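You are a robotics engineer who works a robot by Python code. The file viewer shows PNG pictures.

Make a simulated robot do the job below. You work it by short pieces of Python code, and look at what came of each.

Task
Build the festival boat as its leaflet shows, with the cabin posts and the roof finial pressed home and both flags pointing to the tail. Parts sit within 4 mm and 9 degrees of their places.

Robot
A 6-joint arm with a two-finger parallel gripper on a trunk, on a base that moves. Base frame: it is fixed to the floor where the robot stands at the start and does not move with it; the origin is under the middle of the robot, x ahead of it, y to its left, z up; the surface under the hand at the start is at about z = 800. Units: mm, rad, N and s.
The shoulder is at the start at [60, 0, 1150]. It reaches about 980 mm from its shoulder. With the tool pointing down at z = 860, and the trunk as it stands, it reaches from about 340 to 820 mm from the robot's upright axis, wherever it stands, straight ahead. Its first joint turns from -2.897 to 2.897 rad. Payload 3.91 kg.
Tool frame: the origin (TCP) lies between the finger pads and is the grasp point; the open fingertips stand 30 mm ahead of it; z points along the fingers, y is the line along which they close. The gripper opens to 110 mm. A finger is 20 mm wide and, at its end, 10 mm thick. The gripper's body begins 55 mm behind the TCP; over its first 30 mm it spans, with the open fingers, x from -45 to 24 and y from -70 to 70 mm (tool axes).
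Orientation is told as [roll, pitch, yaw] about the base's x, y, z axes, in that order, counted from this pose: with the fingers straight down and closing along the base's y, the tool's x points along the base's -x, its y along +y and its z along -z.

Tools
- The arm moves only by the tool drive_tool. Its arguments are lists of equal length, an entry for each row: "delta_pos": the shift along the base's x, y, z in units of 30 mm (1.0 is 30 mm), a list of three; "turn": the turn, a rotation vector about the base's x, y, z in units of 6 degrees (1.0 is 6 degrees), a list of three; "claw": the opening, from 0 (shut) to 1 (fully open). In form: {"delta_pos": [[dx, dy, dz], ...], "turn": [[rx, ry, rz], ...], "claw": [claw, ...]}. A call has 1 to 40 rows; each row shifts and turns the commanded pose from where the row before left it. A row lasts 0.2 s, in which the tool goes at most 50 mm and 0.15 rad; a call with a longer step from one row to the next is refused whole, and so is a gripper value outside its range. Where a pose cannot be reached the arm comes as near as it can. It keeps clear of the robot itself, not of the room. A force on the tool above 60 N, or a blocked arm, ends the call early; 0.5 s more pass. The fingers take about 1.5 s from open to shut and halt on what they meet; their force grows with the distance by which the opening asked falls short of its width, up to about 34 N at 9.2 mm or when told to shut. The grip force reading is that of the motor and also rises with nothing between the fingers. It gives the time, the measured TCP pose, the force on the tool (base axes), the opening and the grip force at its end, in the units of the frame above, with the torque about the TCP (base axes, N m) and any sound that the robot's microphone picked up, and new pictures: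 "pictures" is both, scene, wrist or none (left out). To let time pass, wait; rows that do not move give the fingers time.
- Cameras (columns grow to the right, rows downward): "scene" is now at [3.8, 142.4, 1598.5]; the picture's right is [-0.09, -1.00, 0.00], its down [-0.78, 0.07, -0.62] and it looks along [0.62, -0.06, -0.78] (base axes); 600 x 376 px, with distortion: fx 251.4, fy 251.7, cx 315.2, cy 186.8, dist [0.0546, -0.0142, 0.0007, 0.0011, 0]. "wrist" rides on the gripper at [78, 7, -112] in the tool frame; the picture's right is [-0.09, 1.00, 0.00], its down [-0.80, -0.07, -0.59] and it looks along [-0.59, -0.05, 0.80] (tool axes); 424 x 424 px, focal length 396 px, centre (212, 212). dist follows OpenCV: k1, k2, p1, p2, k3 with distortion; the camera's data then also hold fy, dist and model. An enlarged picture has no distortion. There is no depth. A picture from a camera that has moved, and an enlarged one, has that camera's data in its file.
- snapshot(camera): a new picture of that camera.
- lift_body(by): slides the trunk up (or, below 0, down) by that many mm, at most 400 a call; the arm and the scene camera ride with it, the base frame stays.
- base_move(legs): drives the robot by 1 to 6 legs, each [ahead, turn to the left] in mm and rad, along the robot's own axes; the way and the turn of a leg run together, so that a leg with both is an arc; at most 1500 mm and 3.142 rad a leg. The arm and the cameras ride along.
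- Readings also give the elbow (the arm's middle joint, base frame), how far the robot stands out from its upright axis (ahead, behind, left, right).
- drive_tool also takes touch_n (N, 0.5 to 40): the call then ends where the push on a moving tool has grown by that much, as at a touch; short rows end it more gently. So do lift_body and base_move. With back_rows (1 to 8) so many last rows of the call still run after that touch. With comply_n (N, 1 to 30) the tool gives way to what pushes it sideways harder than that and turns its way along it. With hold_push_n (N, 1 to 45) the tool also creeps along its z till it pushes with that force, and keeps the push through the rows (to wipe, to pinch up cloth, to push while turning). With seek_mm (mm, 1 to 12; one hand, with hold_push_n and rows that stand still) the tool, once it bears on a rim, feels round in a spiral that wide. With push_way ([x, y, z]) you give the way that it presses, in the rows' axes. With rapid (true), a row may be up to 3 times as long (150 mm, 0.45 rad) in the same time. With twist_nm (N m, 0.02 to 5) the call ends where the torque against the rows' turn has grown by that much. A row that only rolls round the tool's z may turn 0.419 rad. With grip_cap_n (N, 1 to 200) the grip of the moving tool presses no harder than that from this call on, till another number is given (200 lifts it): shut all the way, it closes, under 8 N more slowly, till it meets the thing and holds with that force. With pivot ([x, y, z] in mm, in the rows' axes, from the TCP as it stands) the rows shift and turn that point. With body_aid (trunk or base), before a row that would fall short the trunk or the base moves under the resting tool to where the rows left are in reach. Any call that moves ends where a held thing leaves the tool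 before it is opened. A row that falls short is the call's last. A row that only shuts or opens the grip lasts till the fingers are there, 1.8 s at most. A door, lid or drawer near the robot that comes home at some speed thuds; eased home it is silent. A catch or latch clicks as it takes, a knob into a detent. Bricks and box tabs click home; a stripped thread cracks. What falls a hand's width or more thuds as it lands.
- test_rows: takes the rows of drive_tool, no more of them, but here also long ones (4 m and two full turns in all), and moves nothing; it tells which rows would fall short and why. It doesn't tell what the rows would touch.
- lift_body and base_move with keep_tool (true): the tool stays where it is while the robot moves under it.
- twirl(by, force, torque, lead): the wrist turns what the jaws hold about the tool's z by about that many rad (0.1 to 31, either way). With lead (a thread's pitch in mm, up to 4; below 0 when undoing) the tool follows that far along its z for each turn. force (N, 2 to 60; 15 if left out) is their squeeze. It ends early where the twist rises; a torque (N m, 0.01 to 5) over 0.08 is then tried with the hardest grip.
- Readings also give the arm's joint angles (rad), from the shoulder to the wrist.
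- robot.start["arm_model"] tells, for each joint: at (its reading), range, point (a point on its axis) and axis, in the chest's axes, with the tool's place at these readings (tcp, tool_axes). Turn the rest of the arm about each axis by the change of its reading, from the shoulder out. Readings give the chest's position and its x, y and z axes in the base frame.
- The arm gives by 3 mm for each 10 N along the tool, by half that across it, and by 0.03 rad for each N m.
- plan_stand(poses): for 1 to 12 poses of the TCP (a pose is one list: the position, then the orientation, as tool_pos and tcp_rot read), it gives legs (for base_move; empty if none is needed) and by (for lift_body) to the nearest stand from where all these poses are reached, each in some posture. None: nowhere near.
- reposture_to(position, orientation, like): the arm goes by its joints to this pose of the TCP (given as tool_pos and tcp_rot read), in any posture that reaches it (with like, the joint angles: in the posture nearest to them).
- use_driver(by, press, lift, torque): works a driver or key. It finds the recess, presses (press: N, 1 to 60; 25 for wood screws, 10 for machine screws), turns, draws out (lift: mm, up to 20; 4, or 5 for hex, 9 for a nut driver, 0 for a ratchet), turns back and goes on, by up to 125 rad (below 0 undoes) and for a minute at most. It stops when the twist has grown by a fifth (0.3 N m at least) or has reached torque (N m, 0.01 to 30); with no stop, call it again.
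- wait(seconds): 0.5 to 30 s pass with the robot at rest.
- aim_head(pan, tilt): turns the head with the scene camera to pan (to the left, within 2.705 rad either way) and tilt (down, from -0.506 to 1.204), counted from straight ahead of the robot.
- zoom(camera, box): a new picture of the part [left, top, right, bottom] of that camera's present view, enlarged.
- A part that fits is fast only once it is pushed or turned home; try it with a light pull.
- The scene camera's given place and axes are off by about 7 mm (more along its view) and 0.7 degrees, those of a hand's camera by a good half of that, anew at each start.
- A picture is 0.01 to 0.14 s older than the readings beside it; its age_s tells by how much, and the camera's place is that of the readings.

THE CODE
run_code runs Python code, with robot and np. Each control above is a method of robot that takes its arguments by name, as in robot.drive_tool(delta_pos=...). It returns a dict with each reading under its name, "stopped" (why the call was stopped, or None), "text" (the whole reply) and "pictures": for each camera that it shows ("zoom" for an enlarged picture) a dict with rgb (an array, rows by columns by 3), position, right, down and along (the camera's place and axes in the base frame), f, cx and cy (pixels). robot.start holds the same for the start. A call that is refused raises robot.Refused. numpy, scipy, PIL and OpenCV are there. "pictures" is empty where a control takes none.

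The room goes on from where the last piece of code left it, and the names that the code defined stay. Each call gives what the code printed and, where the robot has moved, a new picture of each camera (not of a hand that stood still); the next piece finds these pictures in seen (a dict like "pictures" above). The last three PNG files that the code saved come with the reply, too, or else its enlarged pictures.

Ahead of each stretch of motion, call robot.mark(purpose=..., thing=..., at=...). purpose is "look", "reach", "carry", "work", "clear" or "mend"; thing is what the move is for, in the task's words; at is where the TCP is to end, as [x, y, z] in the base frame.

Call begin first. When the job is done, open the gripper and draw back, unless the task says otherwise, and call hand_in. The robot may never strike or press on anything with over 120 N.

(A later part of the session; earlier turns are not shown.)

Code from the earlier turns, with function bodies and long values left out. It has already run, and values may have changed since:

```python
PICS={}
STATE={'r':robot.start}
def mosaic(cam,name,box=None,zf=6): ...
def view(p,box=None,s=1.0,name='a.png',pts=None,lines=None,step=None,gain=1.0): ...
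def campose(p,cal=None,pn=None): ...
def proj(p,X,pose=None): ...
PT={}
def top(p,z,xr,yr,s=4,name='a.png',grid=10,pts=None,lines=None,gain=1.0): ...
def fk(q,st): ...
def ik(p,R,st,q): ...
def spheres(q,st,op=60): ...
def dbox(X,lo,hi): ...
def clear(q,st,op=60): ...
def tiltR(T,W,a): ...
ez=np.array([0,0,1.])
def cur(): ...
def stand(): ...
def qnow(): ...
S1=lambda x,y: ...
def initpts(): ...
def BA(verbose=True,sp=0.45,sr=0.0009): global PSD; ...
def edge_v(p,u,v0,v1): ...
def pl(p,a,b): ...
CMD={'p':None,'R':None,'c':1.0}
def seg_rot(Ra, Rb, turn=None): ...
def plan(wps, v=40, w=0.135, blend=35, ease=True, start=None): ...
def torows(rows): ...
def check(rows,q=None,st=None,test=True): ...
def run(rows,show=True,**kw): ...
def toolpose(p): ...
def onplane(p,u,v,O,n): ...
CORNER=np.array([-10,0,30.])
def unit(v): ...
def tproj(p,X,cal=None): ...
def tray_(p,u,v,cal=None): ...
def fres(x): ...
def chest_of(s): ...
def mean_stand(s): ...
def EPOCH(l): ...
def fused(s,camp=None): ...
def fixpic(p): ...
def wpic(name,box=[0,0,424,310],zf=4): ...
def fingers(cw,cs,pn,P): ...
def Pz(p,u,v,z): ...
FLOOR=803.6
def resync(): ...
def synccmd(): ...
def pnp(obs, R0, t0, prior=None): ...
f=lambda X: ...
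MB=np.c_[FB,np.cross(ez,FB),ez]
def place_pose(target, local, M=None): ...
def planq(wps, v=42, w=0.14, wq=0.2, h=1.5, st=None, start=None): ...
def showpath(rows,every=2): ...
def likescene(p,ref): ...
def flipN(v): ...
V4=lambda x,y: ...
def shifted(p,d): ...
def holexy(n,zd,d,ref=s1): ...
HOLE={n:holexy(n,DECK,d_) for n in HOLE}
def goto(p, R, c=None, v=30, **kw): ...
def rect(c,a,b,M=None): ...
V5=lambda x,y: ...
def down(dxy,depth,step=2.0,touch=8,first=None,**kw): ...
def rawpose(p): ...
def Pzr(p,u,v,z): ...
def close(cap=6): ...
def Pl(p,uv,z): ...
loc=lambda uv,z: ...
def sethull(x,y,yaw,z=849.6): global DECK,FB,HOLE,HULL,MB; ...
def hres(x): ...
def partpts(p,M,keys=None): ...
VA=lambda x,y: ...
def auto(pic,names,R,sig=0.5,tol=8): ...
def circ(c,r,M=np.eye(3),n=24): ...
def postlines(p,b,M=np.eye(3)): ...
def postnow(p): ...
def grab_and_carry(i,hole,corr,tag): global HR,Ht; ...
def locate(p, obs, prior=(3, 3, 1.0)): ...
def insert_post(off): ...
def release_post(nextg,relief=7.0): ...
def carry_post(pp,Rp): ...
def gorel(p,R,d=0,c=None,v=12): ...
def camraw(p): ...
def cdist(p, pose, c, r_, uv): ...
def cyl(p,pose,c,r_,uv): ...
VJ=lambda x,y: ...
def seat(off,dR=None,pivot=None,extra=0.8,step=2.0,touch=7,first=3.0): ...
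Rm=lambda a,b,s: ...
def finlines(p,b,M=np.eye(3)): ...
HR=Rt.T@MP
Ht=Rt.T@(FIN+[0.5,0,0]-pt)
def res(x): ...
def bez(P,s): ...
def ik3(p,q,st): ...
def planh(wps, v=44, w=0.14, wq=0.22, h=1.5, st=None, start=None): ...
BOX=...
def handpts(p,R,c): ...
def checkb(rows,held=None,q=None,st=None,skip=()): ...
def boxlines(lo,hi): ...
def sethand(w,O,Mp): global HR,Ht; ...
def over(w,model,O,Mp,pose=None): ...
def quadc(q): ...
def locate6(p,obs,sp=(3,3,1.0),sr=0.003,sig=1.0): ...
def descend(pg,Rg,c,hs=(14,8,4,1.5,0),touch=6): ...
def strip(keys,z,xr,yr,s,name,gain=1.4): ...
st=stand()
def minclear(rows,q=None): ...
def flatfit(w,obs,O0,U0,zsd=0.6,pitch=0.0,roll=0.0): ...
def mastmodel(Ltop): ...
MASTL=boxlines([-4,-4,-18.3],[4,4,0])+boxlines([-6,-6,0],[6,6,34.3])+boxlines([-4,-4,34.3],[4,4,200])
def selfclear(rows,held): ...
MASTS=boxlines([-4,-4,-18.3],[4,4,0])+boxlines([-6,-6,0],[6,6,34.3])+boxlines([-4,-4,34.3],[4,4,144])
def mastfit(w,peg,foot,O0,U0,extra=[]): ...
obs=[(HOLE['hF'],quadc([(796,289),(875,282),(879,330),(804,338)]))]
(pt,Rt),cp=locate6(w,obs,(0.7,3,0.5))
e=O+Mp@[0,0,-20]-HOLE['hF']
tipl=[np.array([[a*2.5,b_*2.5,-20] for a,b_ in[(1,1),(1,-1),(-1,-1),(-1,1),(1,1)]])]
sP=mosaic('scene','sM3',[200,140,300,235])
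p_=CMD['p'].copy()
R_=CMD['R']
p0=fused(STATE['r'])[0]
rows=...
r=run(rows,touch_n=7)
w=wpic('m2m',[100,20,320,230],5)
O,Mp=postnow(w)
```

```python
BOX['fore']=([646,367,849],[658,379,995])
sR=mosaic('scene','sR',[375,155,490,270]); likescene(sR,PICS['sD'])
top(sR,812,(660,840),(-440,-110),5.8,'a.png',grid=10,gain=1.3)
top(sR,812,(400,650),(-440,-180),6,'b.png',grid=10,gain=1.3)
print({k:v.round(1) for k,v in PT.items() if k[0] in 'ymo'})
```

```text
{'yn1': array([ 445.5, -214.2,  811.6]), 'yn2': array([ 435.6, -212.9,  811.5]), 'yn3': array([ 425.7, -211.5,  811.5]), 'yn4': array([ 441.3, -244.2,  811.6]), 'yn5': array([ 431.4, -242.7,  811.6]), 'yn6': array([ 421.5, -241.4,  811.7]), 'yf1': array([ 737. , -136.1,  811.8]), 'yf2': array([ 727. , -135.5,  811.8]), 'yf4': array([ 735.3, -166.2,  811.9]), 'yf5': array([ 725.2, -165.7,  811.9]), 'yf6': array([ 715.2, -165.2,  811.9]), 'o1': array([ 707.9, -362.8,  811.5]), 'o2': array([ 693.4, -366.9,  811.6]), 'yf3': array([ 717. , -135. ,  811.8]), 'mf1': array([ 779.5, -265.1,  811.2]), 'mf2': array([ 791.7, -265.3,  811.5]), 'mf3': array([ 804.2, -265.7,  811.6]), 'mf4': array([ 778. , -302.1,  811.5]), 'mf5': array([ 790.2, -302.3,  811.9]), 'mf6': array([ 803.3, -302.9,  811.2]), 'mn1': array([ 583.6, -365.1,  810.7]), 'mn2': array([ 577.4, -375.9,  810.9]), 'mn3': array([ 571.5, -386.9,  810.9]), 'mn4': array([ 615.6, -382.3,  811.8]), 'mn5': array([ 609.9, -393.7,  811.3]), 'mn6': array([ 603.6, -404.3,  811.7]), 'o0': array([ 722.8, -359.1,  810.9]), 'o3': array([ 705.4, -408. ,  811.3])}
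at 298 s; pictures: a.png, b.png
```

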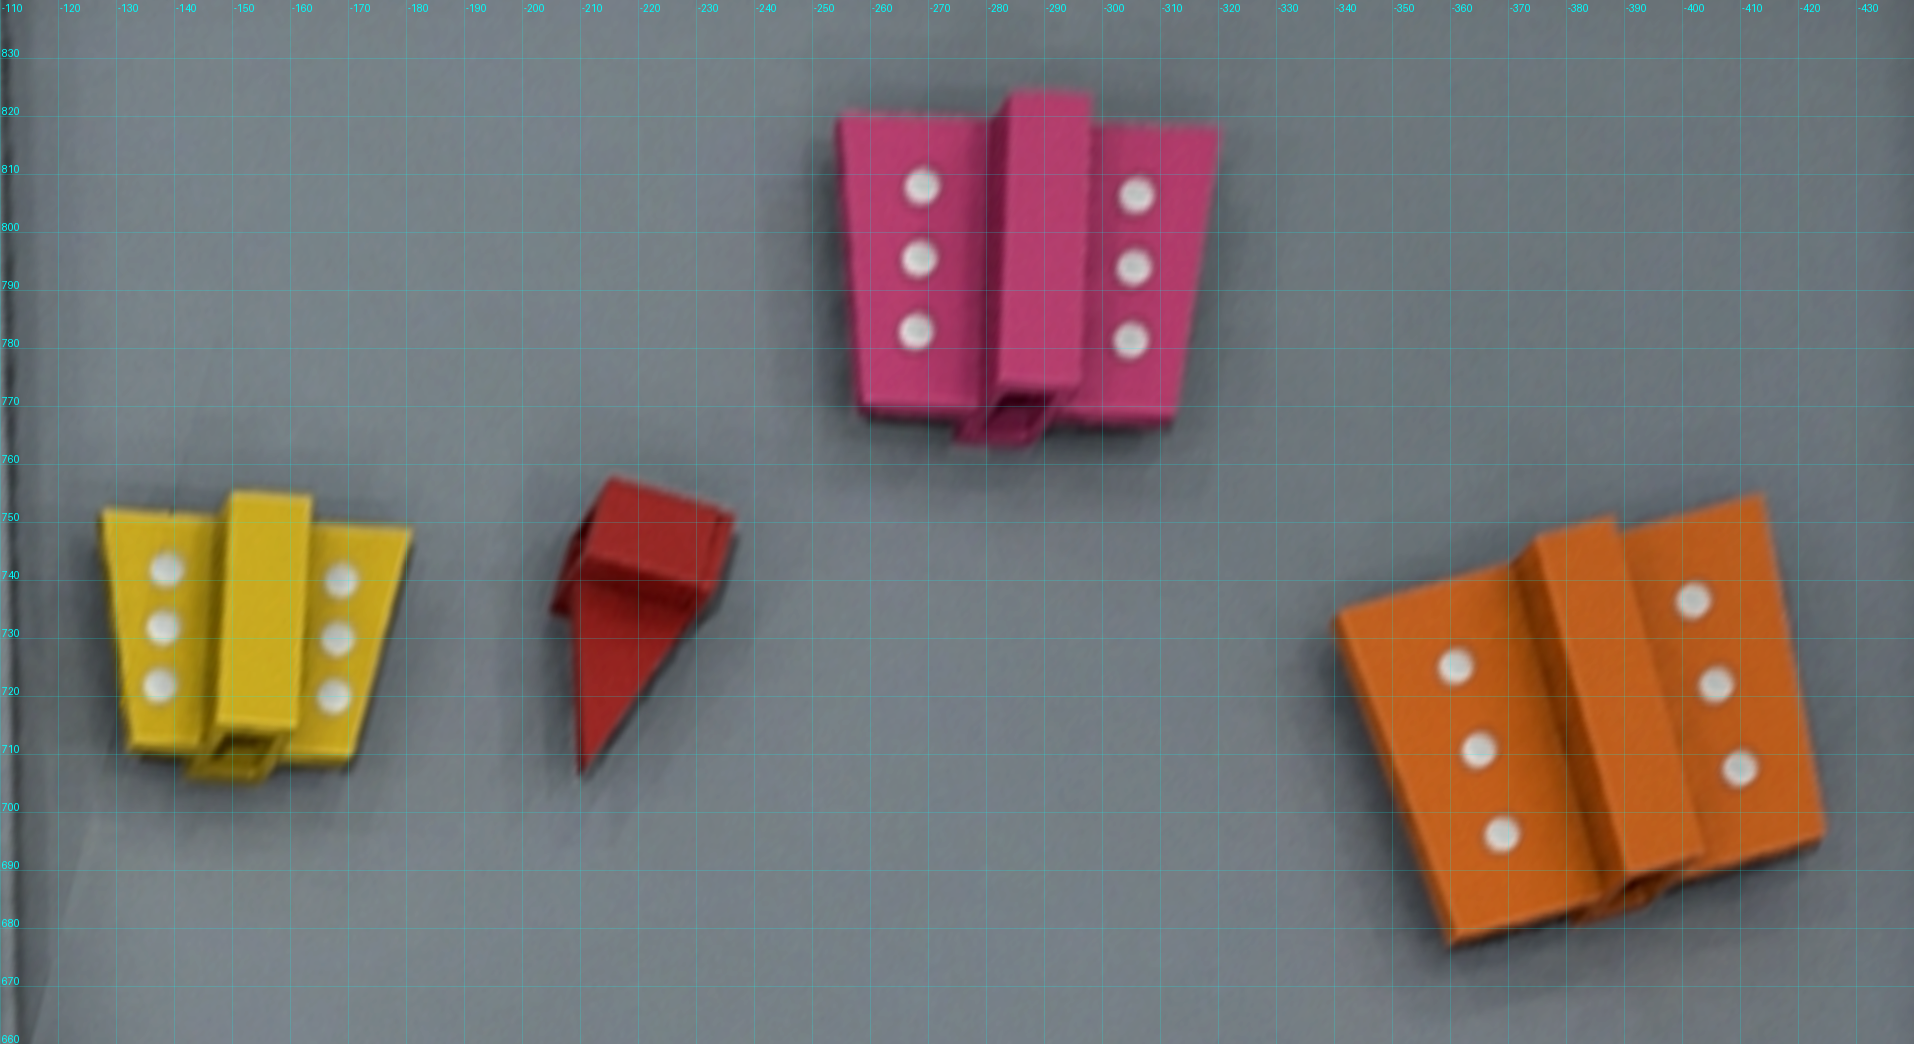

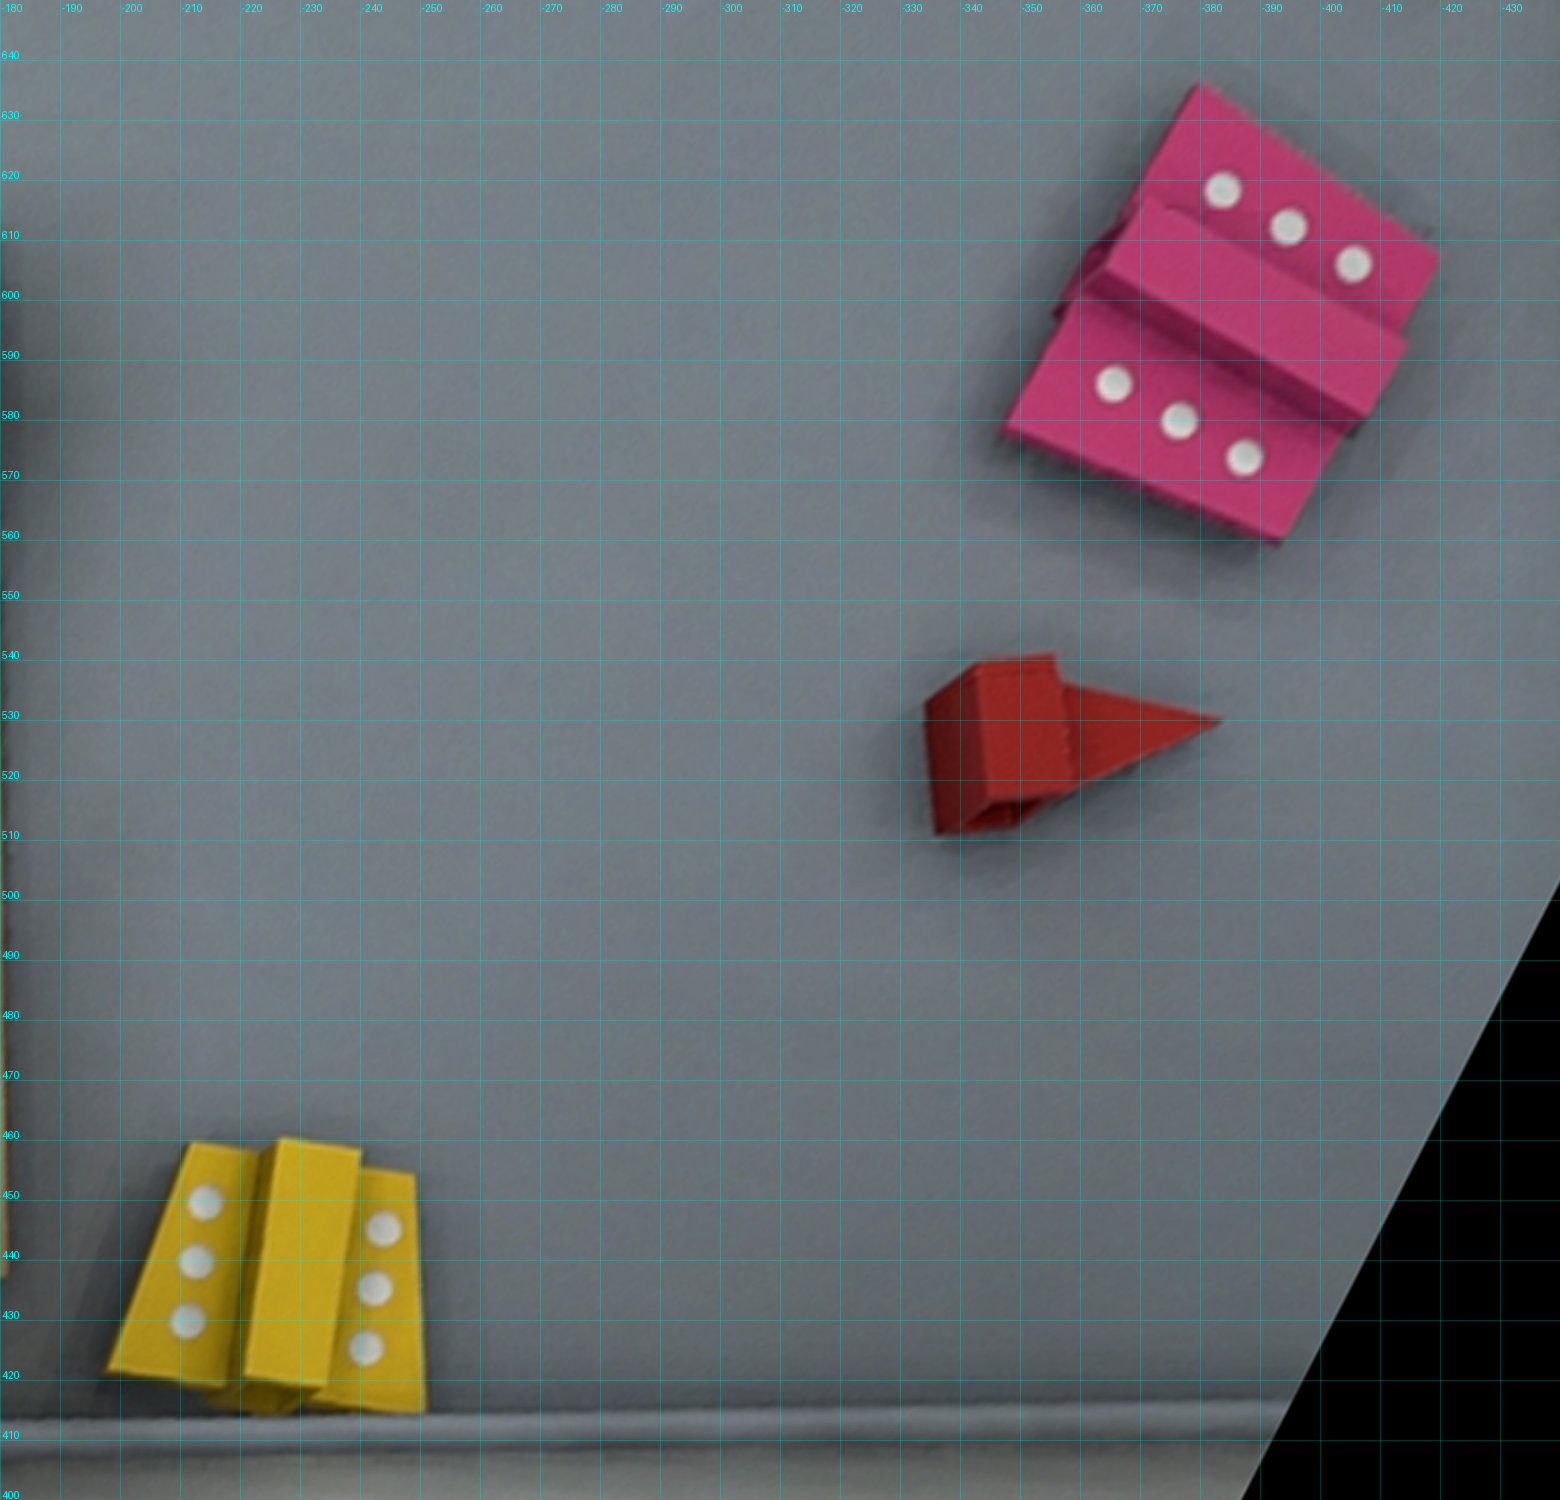

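```python
def sailmodel(H,wb,wt,dot):
    L=boxlines([-7,-7,0],[7,7,H])
    for s in(-1,1): L.append(np.array([[s*7,1.25,0],[s*wb/2,1.25,0],[s*wt/2,1.25,H],[s*7,1.25,H],[s*7,1.25,0]]))
    a=np.linspace(0,2*np.pi,13)
    for s in(-1,1):
        for k in(1,2,3): L.append(np.c_[s*dot+3*np.cos(a),1.25+0*a,H*k/4+3*np.sin(a)])
    return L
SAIL={'o':(60,76,66,21.4),'m':(50,66,54,18.5),'y':(40,54,38,15.15)}
def sailpick(cen,U,kind,u):
    U=unit(np.array(U,float)); O=np.array([cen[0],cen[1],FLOOR+7])-U*SAIL[kind][0]/2
    Rg=tiltR(ez,U,55); tb=O+U*u; tb[2]=812.3
    return O,U,Rg,tb-Rg@CORNER
Os,Us,Rg,pg=sailpick((713.9,-383.4),(-0.963,-0.269,0),'o',22.5)
pnow=CMD['p'].copy(); Rn=CMD['R']; c=0.24
rel=[(pnow+[0.5,0,2.5],Rn,c),(pnow+[0.5,0,2.5],Rn,c)]
s0=(rel[-1][0],Rn,c,qnow())
R1=tiltR(MB[:,1],ez,60)
rows=planh([('l',s0[0]+[20,0,75],R1,c,None,None,32),('h',[s0[0]+[24,-40,125],[690,230,990],[690,-100,990],[700,-370,990],pg+[0,0,55]],Rg,c,(0.0,0.97)),('l',pg+[0,0,22],Rg,c,None,None,30)],start=s0,w=0.148,wq=0.24,h=1.2)
rows=[(p,R,c if i<12 else 0.185) for i,(p,R,c) in enumerate(rows)]
check(rows); checkb(rows)
def trace(rows,every=2,pts=None):
    q=qnow()
    for i,(p,R,c) in enumerate(rows):
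        q=ik(p,R,st,q)[0]
        if i%every==0 or i==len(rows)-1:
            S=np.r_[spheres(q,st,c*110),handpts(p,R,c)]; d={k:int((dbox(S[:,:3],*BOX[k])-S[:,3]).min()) for k in ('fore','main','head','mainS','foreS') if k in BOX}
            print(i,p.round(),R[:,2].round(2),q[3:].round(2),{k:int(v) for k,v in {**clear(q,st,c*110),**d}.items() if v<45},[(p+R@(Ht+HR@np.array(x,float))).round() for x in (pts or [])] or '')
trace(rows)
```

```text
rows 43 end q [0.96 1.27 1.31 1.48 0.88 0.71] lim 0.19 dq 0.11 err 0.0 minbend 0.88 {'wall': 21, 'shelf': 20, 'leaf2': 64}
  near: {'head': (18, 0), 'hull': (25, 0), 'table': (32, 42), 'railF': (11, 0), 'railN': (29, 0), 'main': (21, 0), 'fore': (5, 0)}
0 [675. 371. 903.] [-0.57 -0.   -0.82] [ 0.25  1.41 -2.81] {'wall': 29, 'fore': 5, 'main': 21, 'head': 18} 
2 [690. 371. 961.] [-0.51  0.   -0.86] [ 0.23  1.41 -2.78] {'wall': 21, 'fore': 12, 'main': 30, 'head': 28} 
4 [692. 357. 978.] [-0.51  0.09 -0.86] [ 0.29  1.38 -2.58] {'wall': 25, 'fore': 16, 'head': 31} 
6 [693. 338. 986.] [-0.51  0.18 -0.84] [ 0.37  1.35 -2.37] {'wall': 29, 'shelf': 36, 'fore': 23, 'head': 34} 
8 [693. 314. 991.] [-0.5   0.28 -0.82] [ 0.44  1.32 -2.17] {'wall': 32, 'shelf': 29, 'fore': 39, 'head': 40} 
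10 [693. 285. 993.] [-0.49  0.36 -0.79] [ 0.5   1.29 -1.99] {'wall': 34, 'shelf': 24} 
12 [693. 252. 995.] [-0.45  0.45 -0.77] [ 0.56  1.26 -1.81] {'wall': 40, 'shelf': 21} 
14 [693. 215. 995.] [-0.4   0.53 -0.75] [ 0.62  1.24 -1.64] {'shelf': 21} 
16 [692. 175. 994.] [-0.34  0.6  -0.72] [ 0.68  1.21 -1.47] {'shelf': 24} 
18 [692. 133. 994.] [-0.25  0.66 -0.7 ] [ 0.74  1.19 -1.31] {'shelf': 29} 
20 [693.  88. 992.] [-0.15  0.71 -0.69] [ 0.8   1.16 -1.15] {'shelf': 38} 
22 [693.  41. 990.] [-0.04  0.74 -0.67] [ 0.85  1.14 -0.99] {} 
24 [693.  -9. 988.] [ 0.09  0.74 -0.66] [ 0.91  1.12 -0.82] {} 
26 [694. -61. 985.] [ 0.21  0.72 -0.66] [ 0.97  1.09 -0.66] {} 
28 [ 695. -115.  981.] [ 0.34  0.68 -0.65] [ 1.03  1.06 -0.48] {} 
30 [ 696. -171.  976.] [ 0.45  0.62 -0.64] [ 1.1   1.04 -0.3 ] {} 
32 [ 697. -225.  969.] [ 0.56  0.54 -0.63] [ 1.16  1.01 -0.11] {} 
34 [ 698. -277.  960.] [ 0.64  0.46 -0.62] [1.24 0.98 0.1 ] {} 
36 [ 700. -323.  947.] [ 0.71  0.37 -0.6 ] [1.31 0.95 0.31] {} 
38 [ 701. -359.  929.] [ 0.76  0.29 -0.58] [1.39 0.91 0.52] {} 
40 [ 703. -382.  902.] [ 0.79  0.23 -0.57] [1.46 0.88 0.72] {} 
42 [ 703. -386.  860.] [ 0.79  0.22 -0.57] [1.48 0.88 0.71] {}
at 298 s; pictures: none, as the robot has not moved
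```

```python
R1=tiltR(MB[:,1],ez,61)
rows=planh([('l',s0[0]+[18,0,70],R1,c,None,None,32),('h',[s0[0]+[22,-40,125],[680,230,950],[690,-100,960],[700,-370,980],pg+[0,0,55]],Rg,c,(0.0,0.97)),('l',pg+[0,0,22],Rg,c,None,None,30)],start=s0,w=0.148,wq=0.24,h=1.2)
rows=[(p,R,c if i<12 else 0.185) for i,(p,R,c) in enumerate(rows)]
check(rows); checkb(rows); trace(rows[:14],1); mc=minclear(rows)
if min(mc.values())>22 and len(rows)<=43:
    robot.mark(purpose='clear',thing='short mast',at=[float(x) for x in rows[2][0]])
    run(rel+rows[:3],show=False)
    robot.mark(purpose='reach',thing='orange sail',at=[float(x) for x in pg])
    r=run(rows[3:])
    w=wpic('oa',[40,30,400,300],4); sO=mosaic('scene','sO5',[170,130,290,235]); likescene(sO,PICS['sD'])
    Mp=np.c_[np.cross(ez,Us),ez,Us]
    view(w,None,1.2,'a.png',gain=1.3,lines=over(w,sailmodel(*SAIL['o']),Os,Mp)); view(sO,None,1.8,'b.png',gain=1.2,lines=over(sO,MASTL[12:],HOLE['hM'],MB,campose(sO))+over(sO,MASTS[12:],HOLE['hF'],MB,campose(sO)))
```

```text
rows 43 end q [0.96 1.27 1.31 1.48 0.88 0.71] lim 0.19 dq 0.11 err 0.0 minbend 0.88 {'wall': 24, 'shelf': 29, 'leaf2': 64}
  near: {'head': (18, 0), 'hull': (24, 0), 'table': (32, 42), 'railF': (11, 0), 'railN': (29, 0), 'main': (20, 0), 'fore': (5, 0)}
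0 [675. 371. 903.] [-0.57 -0.   -0.82] [ 0.25  1.41 -2.81] {'wall': 30, 'fore': 5, 'main': 20, 'head': 18} 
1 [683. 371. 933.] [-0.53 -0.   -0.85] [ 0.23  1.39 -2.8 ] {'wall': 27, 'fore': 7, 'main': 23, 'head': 21} 
2 [689. 370. 959.] [-0.49  0.01 -0.87] [ 0.23  1.37 -2.77] {'wall': 24, 'fore': 11, 'main': 28, 'head': 26} 
3 [690. 364. 968.] [-0.49  0.05 -0.87] [ 0.26  1.36 -2.67] {'wall': 25, 'fore': 13, 'main': 39, 'head': 27} 
4 [690. 356. 973.] [-0.49  0.1  -0.86] [ 0.29  1.34 -2.56] {'wall': 29, 'fore': 15, 'head': 26} 
5 [690. 347. 977.] [-0.5   0.14 -0.86] [ 0.33  1.33 -2.46] {'wall': 33, 'shelf': 42, 'fore': 18, 'head': 26} 
6 [690. 337. 979.] [-0.5   0.19 -0.85] [ 0.37  1.31 -2.36] {'wall': 34, 'shelf': 38, 'fore': 21, 'head': 27} 
7 [690. 325. 980.] [-0.5   0.23 -0.83] [ 0.4   1.3  -2.26] {'wall': 35, 'shelf': 35, 'fore': 28, 'head': 29} 
8 [690. 312. 981.] [-0.5   0.27 -0.82] [ 0.44  1.29 -2.16] {'wall': 36, 'shelf': 33, 'fore': 38, 'head': 30} 
9 [689. 299. 981.] [-0.49  0.32 -0.81] [ 0.47  1.27 -2.07] {'wall': 37, 'shelf': 31, 'head': 31} 
10 [689. 284. 981.] [-0.48  0.36 -0.8 ] [ 0.5   1.26 -1.98] {'wall': 38, 'shelf': 30, 'head': 32} 
11 [689. 268. 980.] [-0.47  0.4  -0.78] [ 0.53  1.25 -1.89] {'wall': 41, 'shelf': 29, 'head': 33} 
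12 [689. 251. 979.] [-0.46  0.44 -0.77] [ 0.56  1.24 -1.8 ] {'wall': 44, 'shelf': 29, 'head': 32} 
13 [688. 233. 978.] [-0.44  0.48 -0.76] [ 0.59  1.23 -1.72] {'shelf': 29, 'head': 33} 
t=308.2 stop: None | p [ 703.3 -386.3  860.1] rpy [0.003, 0.965, -2.858] F [-0.4, -0.1, -0.5] M [-0.02, -0.03, -0.01] open 20.7 gf 0.1
    joints allow a turn about the tool's z of: [2.269, -3.665]
   err p [0.32 0.15 0.4 ] rot mrad [-0.26 -5.34  8.74] q [0.96 1.26 1.31 1.48 0.89 0.71]
at 308 s; pictures: scene, wrist, a.png, b.png
```

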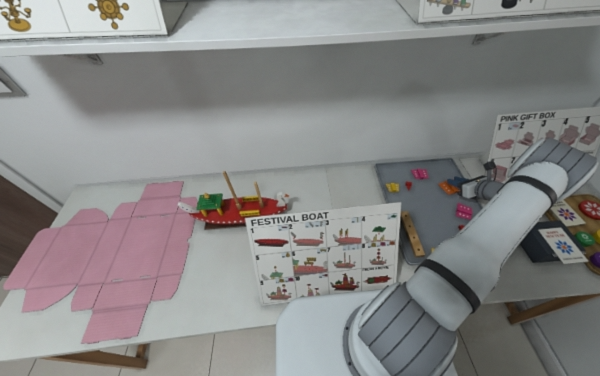

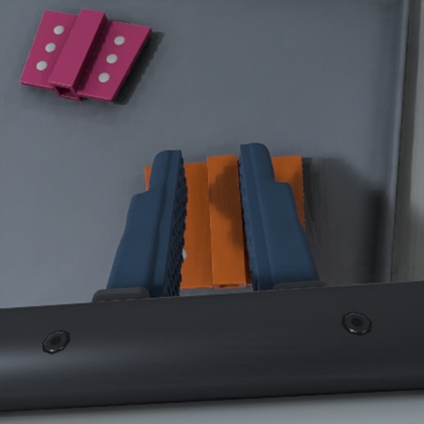

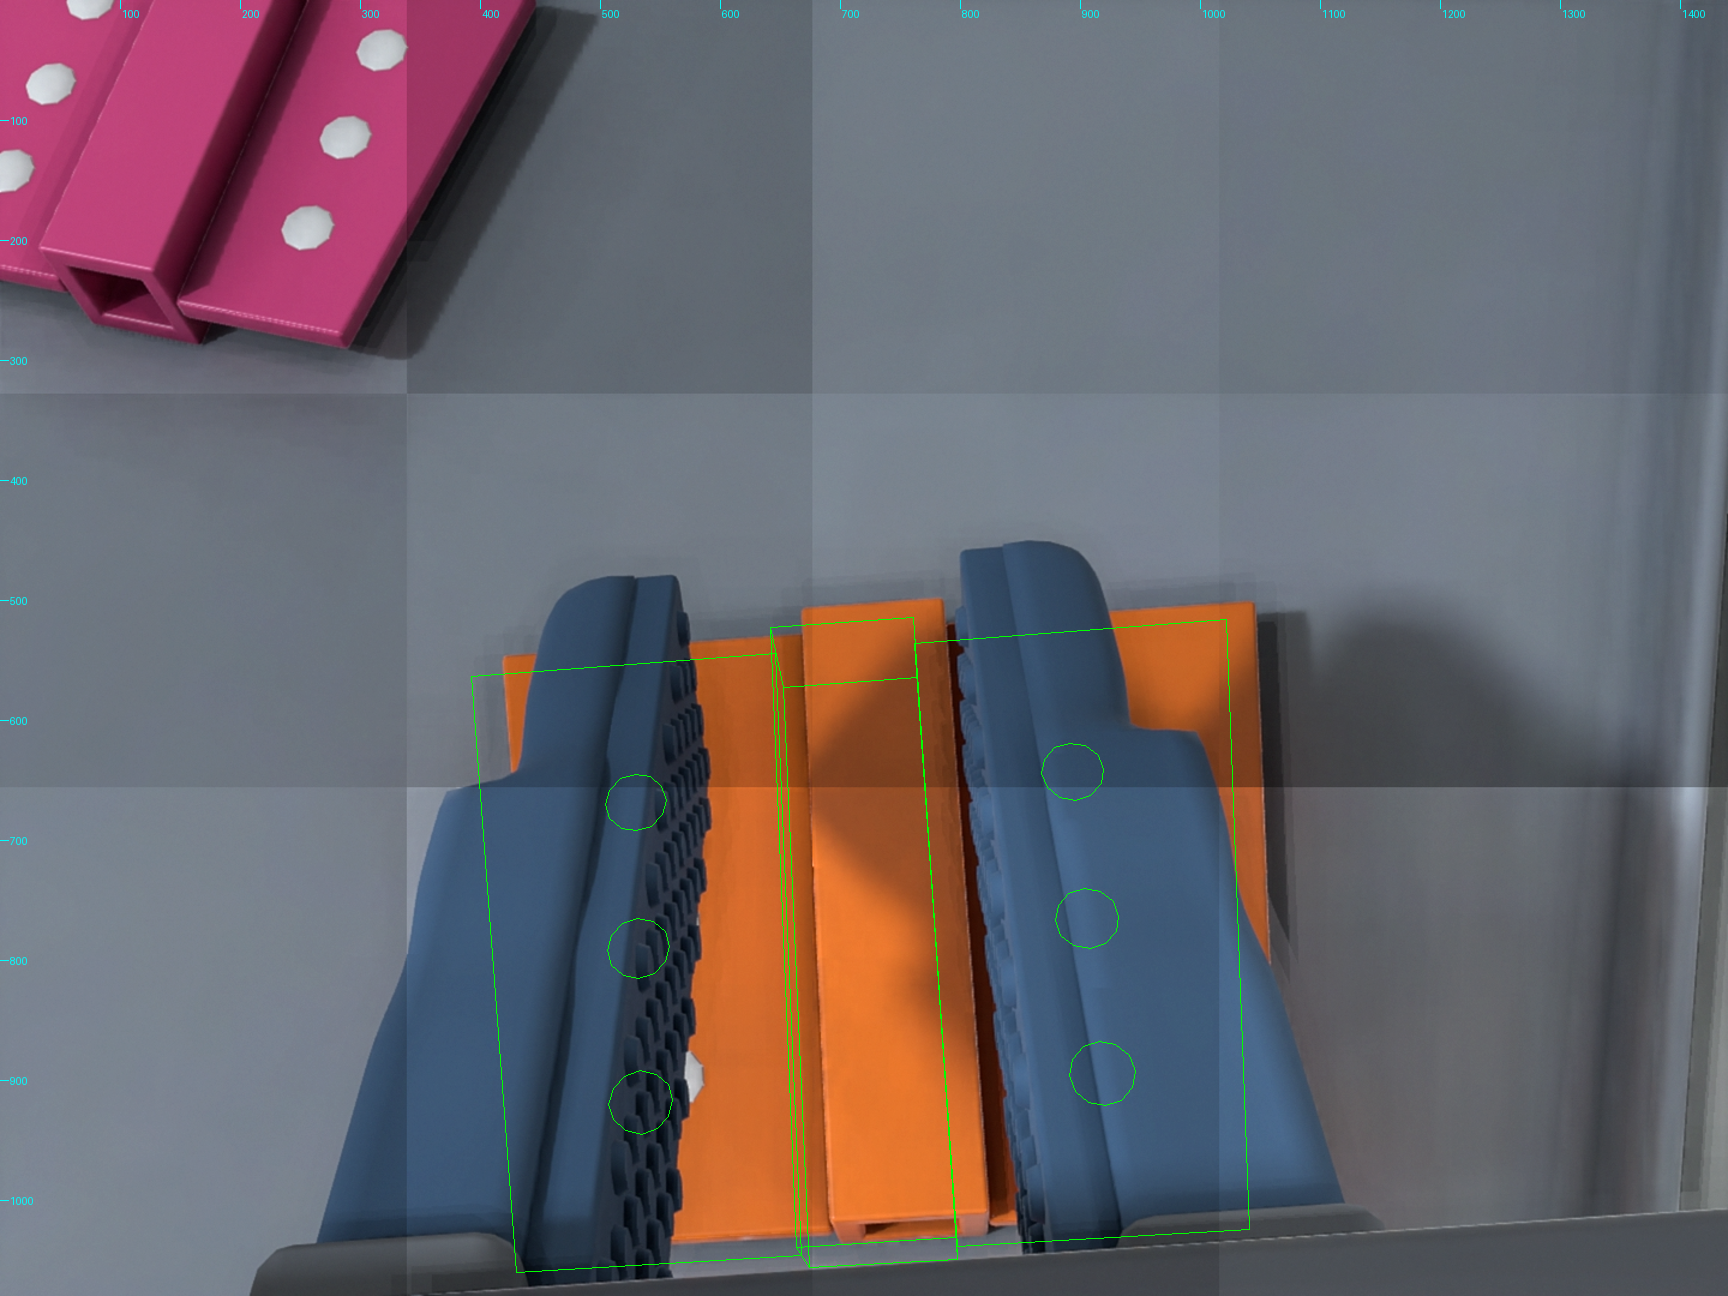

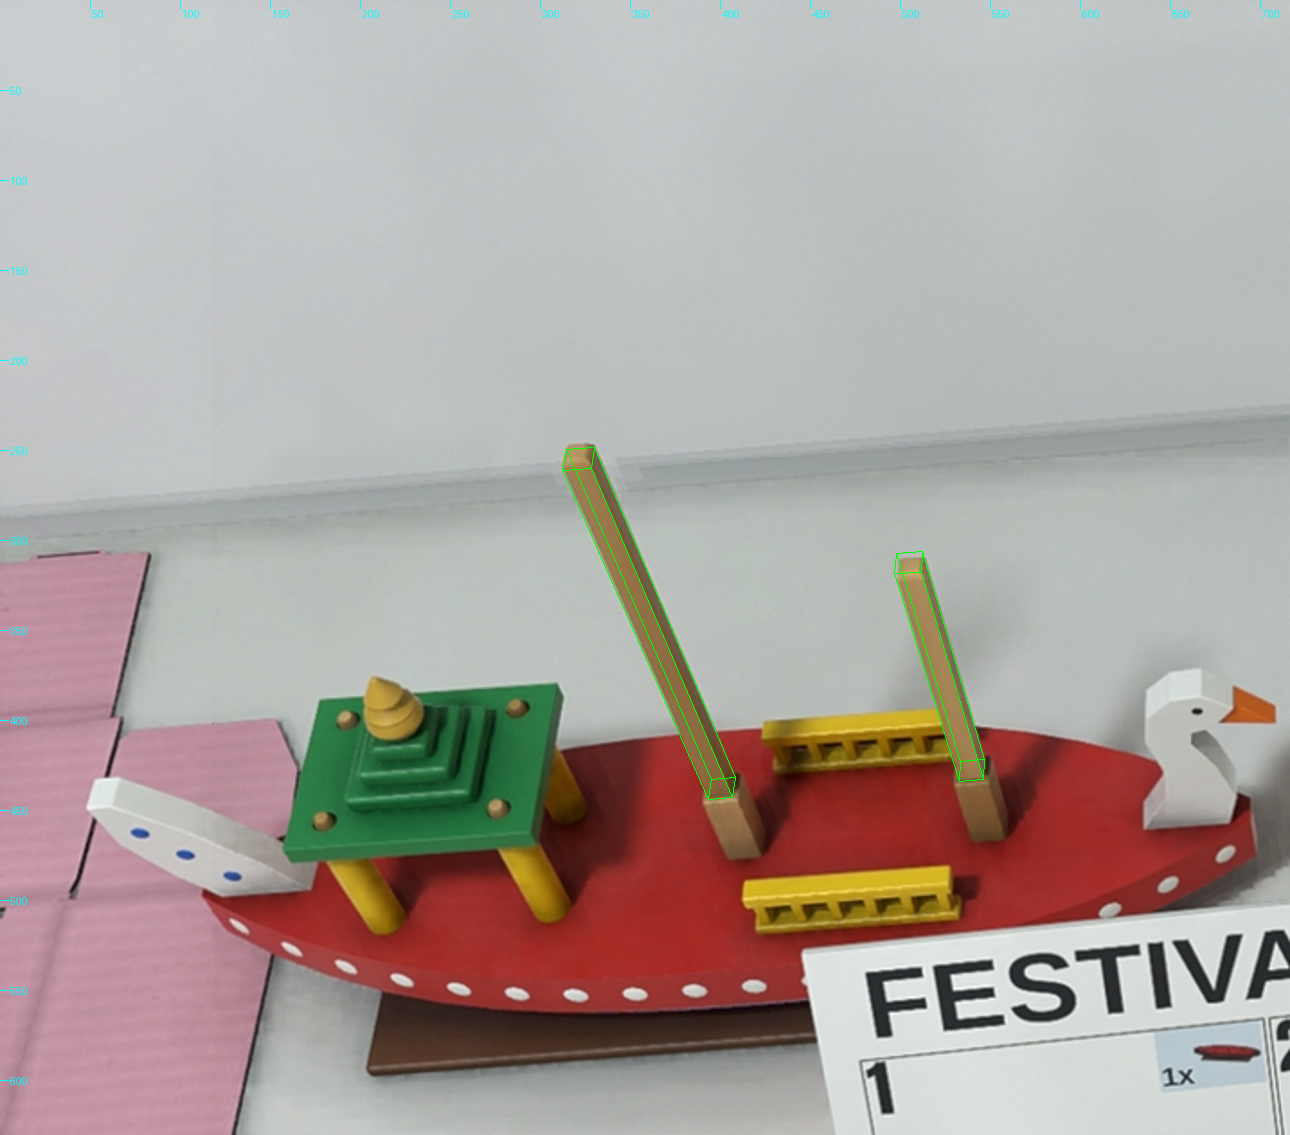

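```python
def sailobs(kind,bot,topc,wing,s=1.0,hs=6.8,wt=1.25):
    H,wb,_,_=SAIL[kind]; obs=[]
    for X,uv in zip([(-hs,hs,0),(hs,hs,0),(-hs,hs,H),(hs,hs,H),(-wb/2,wt,0),(wb/2,wt,0)],list(bot)+list(topc)+list(wing)):
        if uv is not None: obs.append((X,np.array(uv)/s))
    return obs
def sailmodel(H,wb,wt,dot,hs=6.8):
    L=boxlines([-hs,-hs,0],[hs,hs,H])
    for s in(-1,1): L.append(np.array([[s*hs,1.25,0],[s*wb/2,1.25,0],[s*wt/2,1.25,H],[s*hs,1.25,H],[s*hs,1.25,0]]))
    a=np.linspace(0,2*np.pi,13)
    for s in(-1,1):
        for k in(1,2,3): L.append(np.c_[s*dot+3*np.cos(a),1.25+0*a,H*k/4+3*np.sin(a)])
    return L
obs=sailobs('o',[(802,606),(943,597)],[(829,1222),(990,1210)],[(502,656),(1256,600)],1.2)
O,Mp=flatfit(w,obs,Os-[0,0,0.2],Us); print(O,Mp[:,2])
view(w,[380,440,1100,1080],2.4,'a.png',gain=1.3,lines=over(w,sailmodel(*SAIL['o']),O,Mp))
print(fused(STATE['r'])[0],cur()[0],fk(qnow(),stand())[0])
```

```text
flatfit [ 2.87 -2.41  0.11 -0.16] res px [ 1.   0.9 -1.  -0.2  2.6 -0.9 -2.2  1.6 -0.  -1.  -0.4 -0.5]
[ 745.67 -377.74  810.51] [-0.96 -0.27  0.  ]
[ 702.94 -386.25  860.51] [ 703.3 -386.3  860.1] [ 703.09 -385.98  861.85]
at 308 s; pictures: a.png
```

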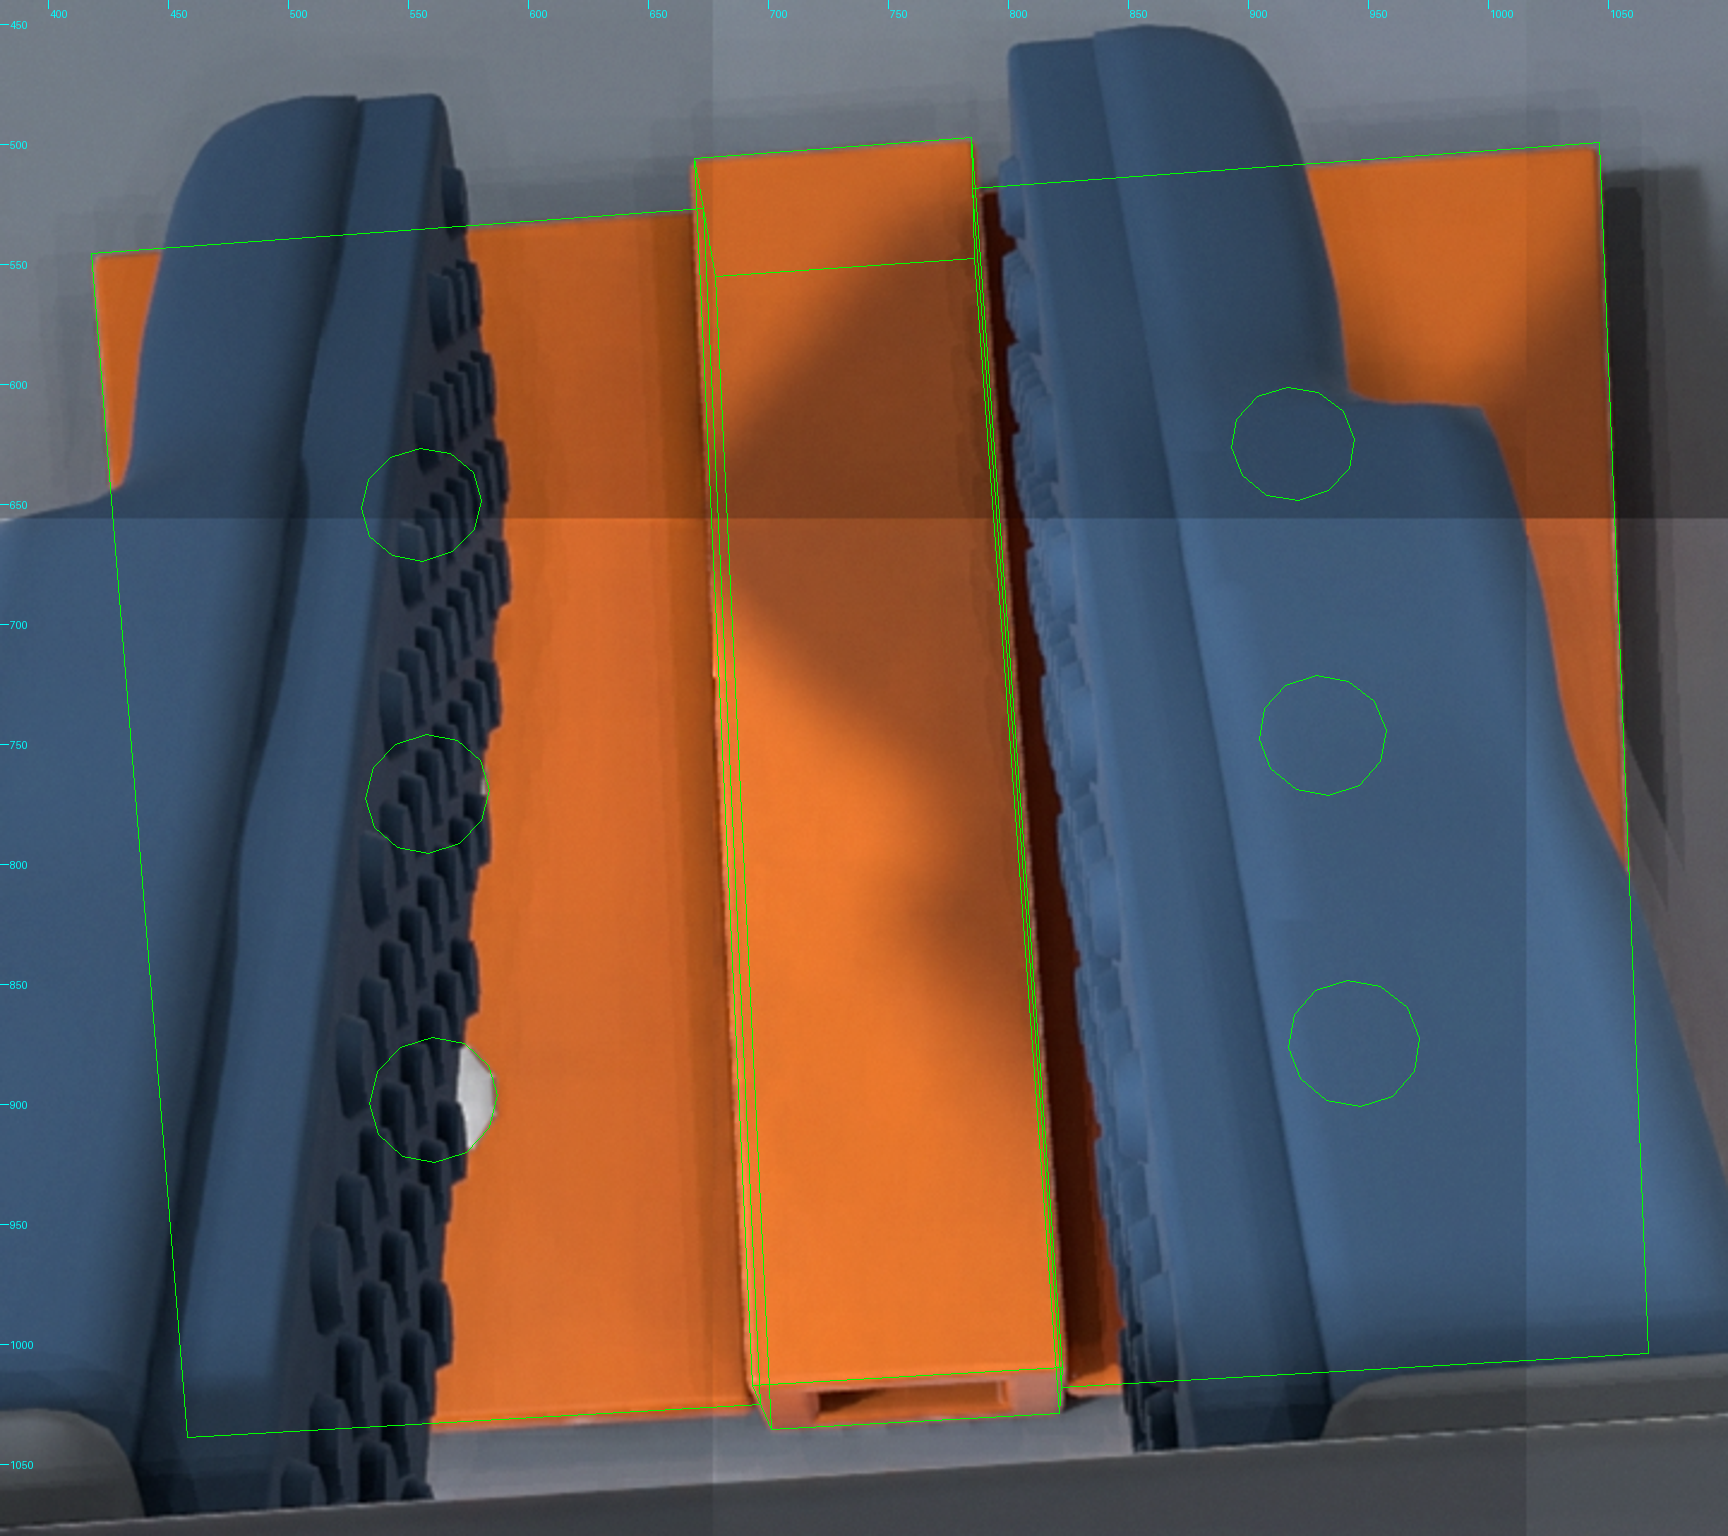

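```python
def grip_sleeve(O,Mp,u,c=0.185,ztop=811.8):
    U=unit(Mp[:,2]*[1,1,0]); Rg=tiltR(ez,U,55); tb=O+U*u; tb[2]=ztop; pg=tb-Rg@CORNER
    r=descend(pg,Rg,c,hs=(15,10,6,3.5,2,0.8,0,-0.8),touch=2.5)
    pt,Rt=fused(r); cn=pt+Rt@CORNER; print('corner',cn,'in part frame',Mp.T@(cn-O))
    if cn[2]<ztop+1.8:
        if r['stopped']: CMD['p']=CMD['p']+[0,0,0.1]
        else: CMD['p']=CMD['p']+[0,0,0.5]
        r=close(6)
    return r
r=grip_sleeve(O,Mp,22.5)
w=wpic('oc',[100,90,320,300],5); view(w,None,1.4,'a.png',gain=1.3)
```

```text
t=310.4 stop: stopped in row 8: the force on the tool changed by as much as was asked; the commanded pose now lies on the row's line, as far along as the tool got | p [ 706.3 -389.9  837.9] rpy [0.001, 0.957, -2.871] F [-0.1, -1.0, 2.0] M [-0.01, -0.02, -0.02] open 20.7 gf 0.1
    joints allow a turn about the tool's z of: [2.269, -3.665] / stopped in row 8: the force on the tool changed by as much as was asked; the commanded pose now lies on the row's line, as far along as the tool got
   err p [ 0.44 -0.96  2.07] rot mrad [-1.63 -3.36  6.53] q [0.95 1.32 1.26 1.49 0.87 0.72]
   off [-0.24 -0.49  0.42]
corner [ 723.66 -384.28  812.16] in part frame [ 0.41  1.65 22.95]
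t=312.2 stop: None | p [ 706.3 -389.9  837.9] rpy [0.001, 0.959, -2.871] F [-0.4, 0.0, 0.9] M [-0.02, -0.01, -0.04] open 12.9 gf 30.4
    mean force: [0.18, 0.75, 0.59] / joints allow a turn about the tool's z of: [2.269, -3.665]
   err p [ 0.7  -0.61  0.18] rot mrad [-0.43 -2.75 -0.1 ] q [0.95 1.32 1.26 1.49 0.88 0.72]
at 312 s; pictures: scene, wrist, a.png
```

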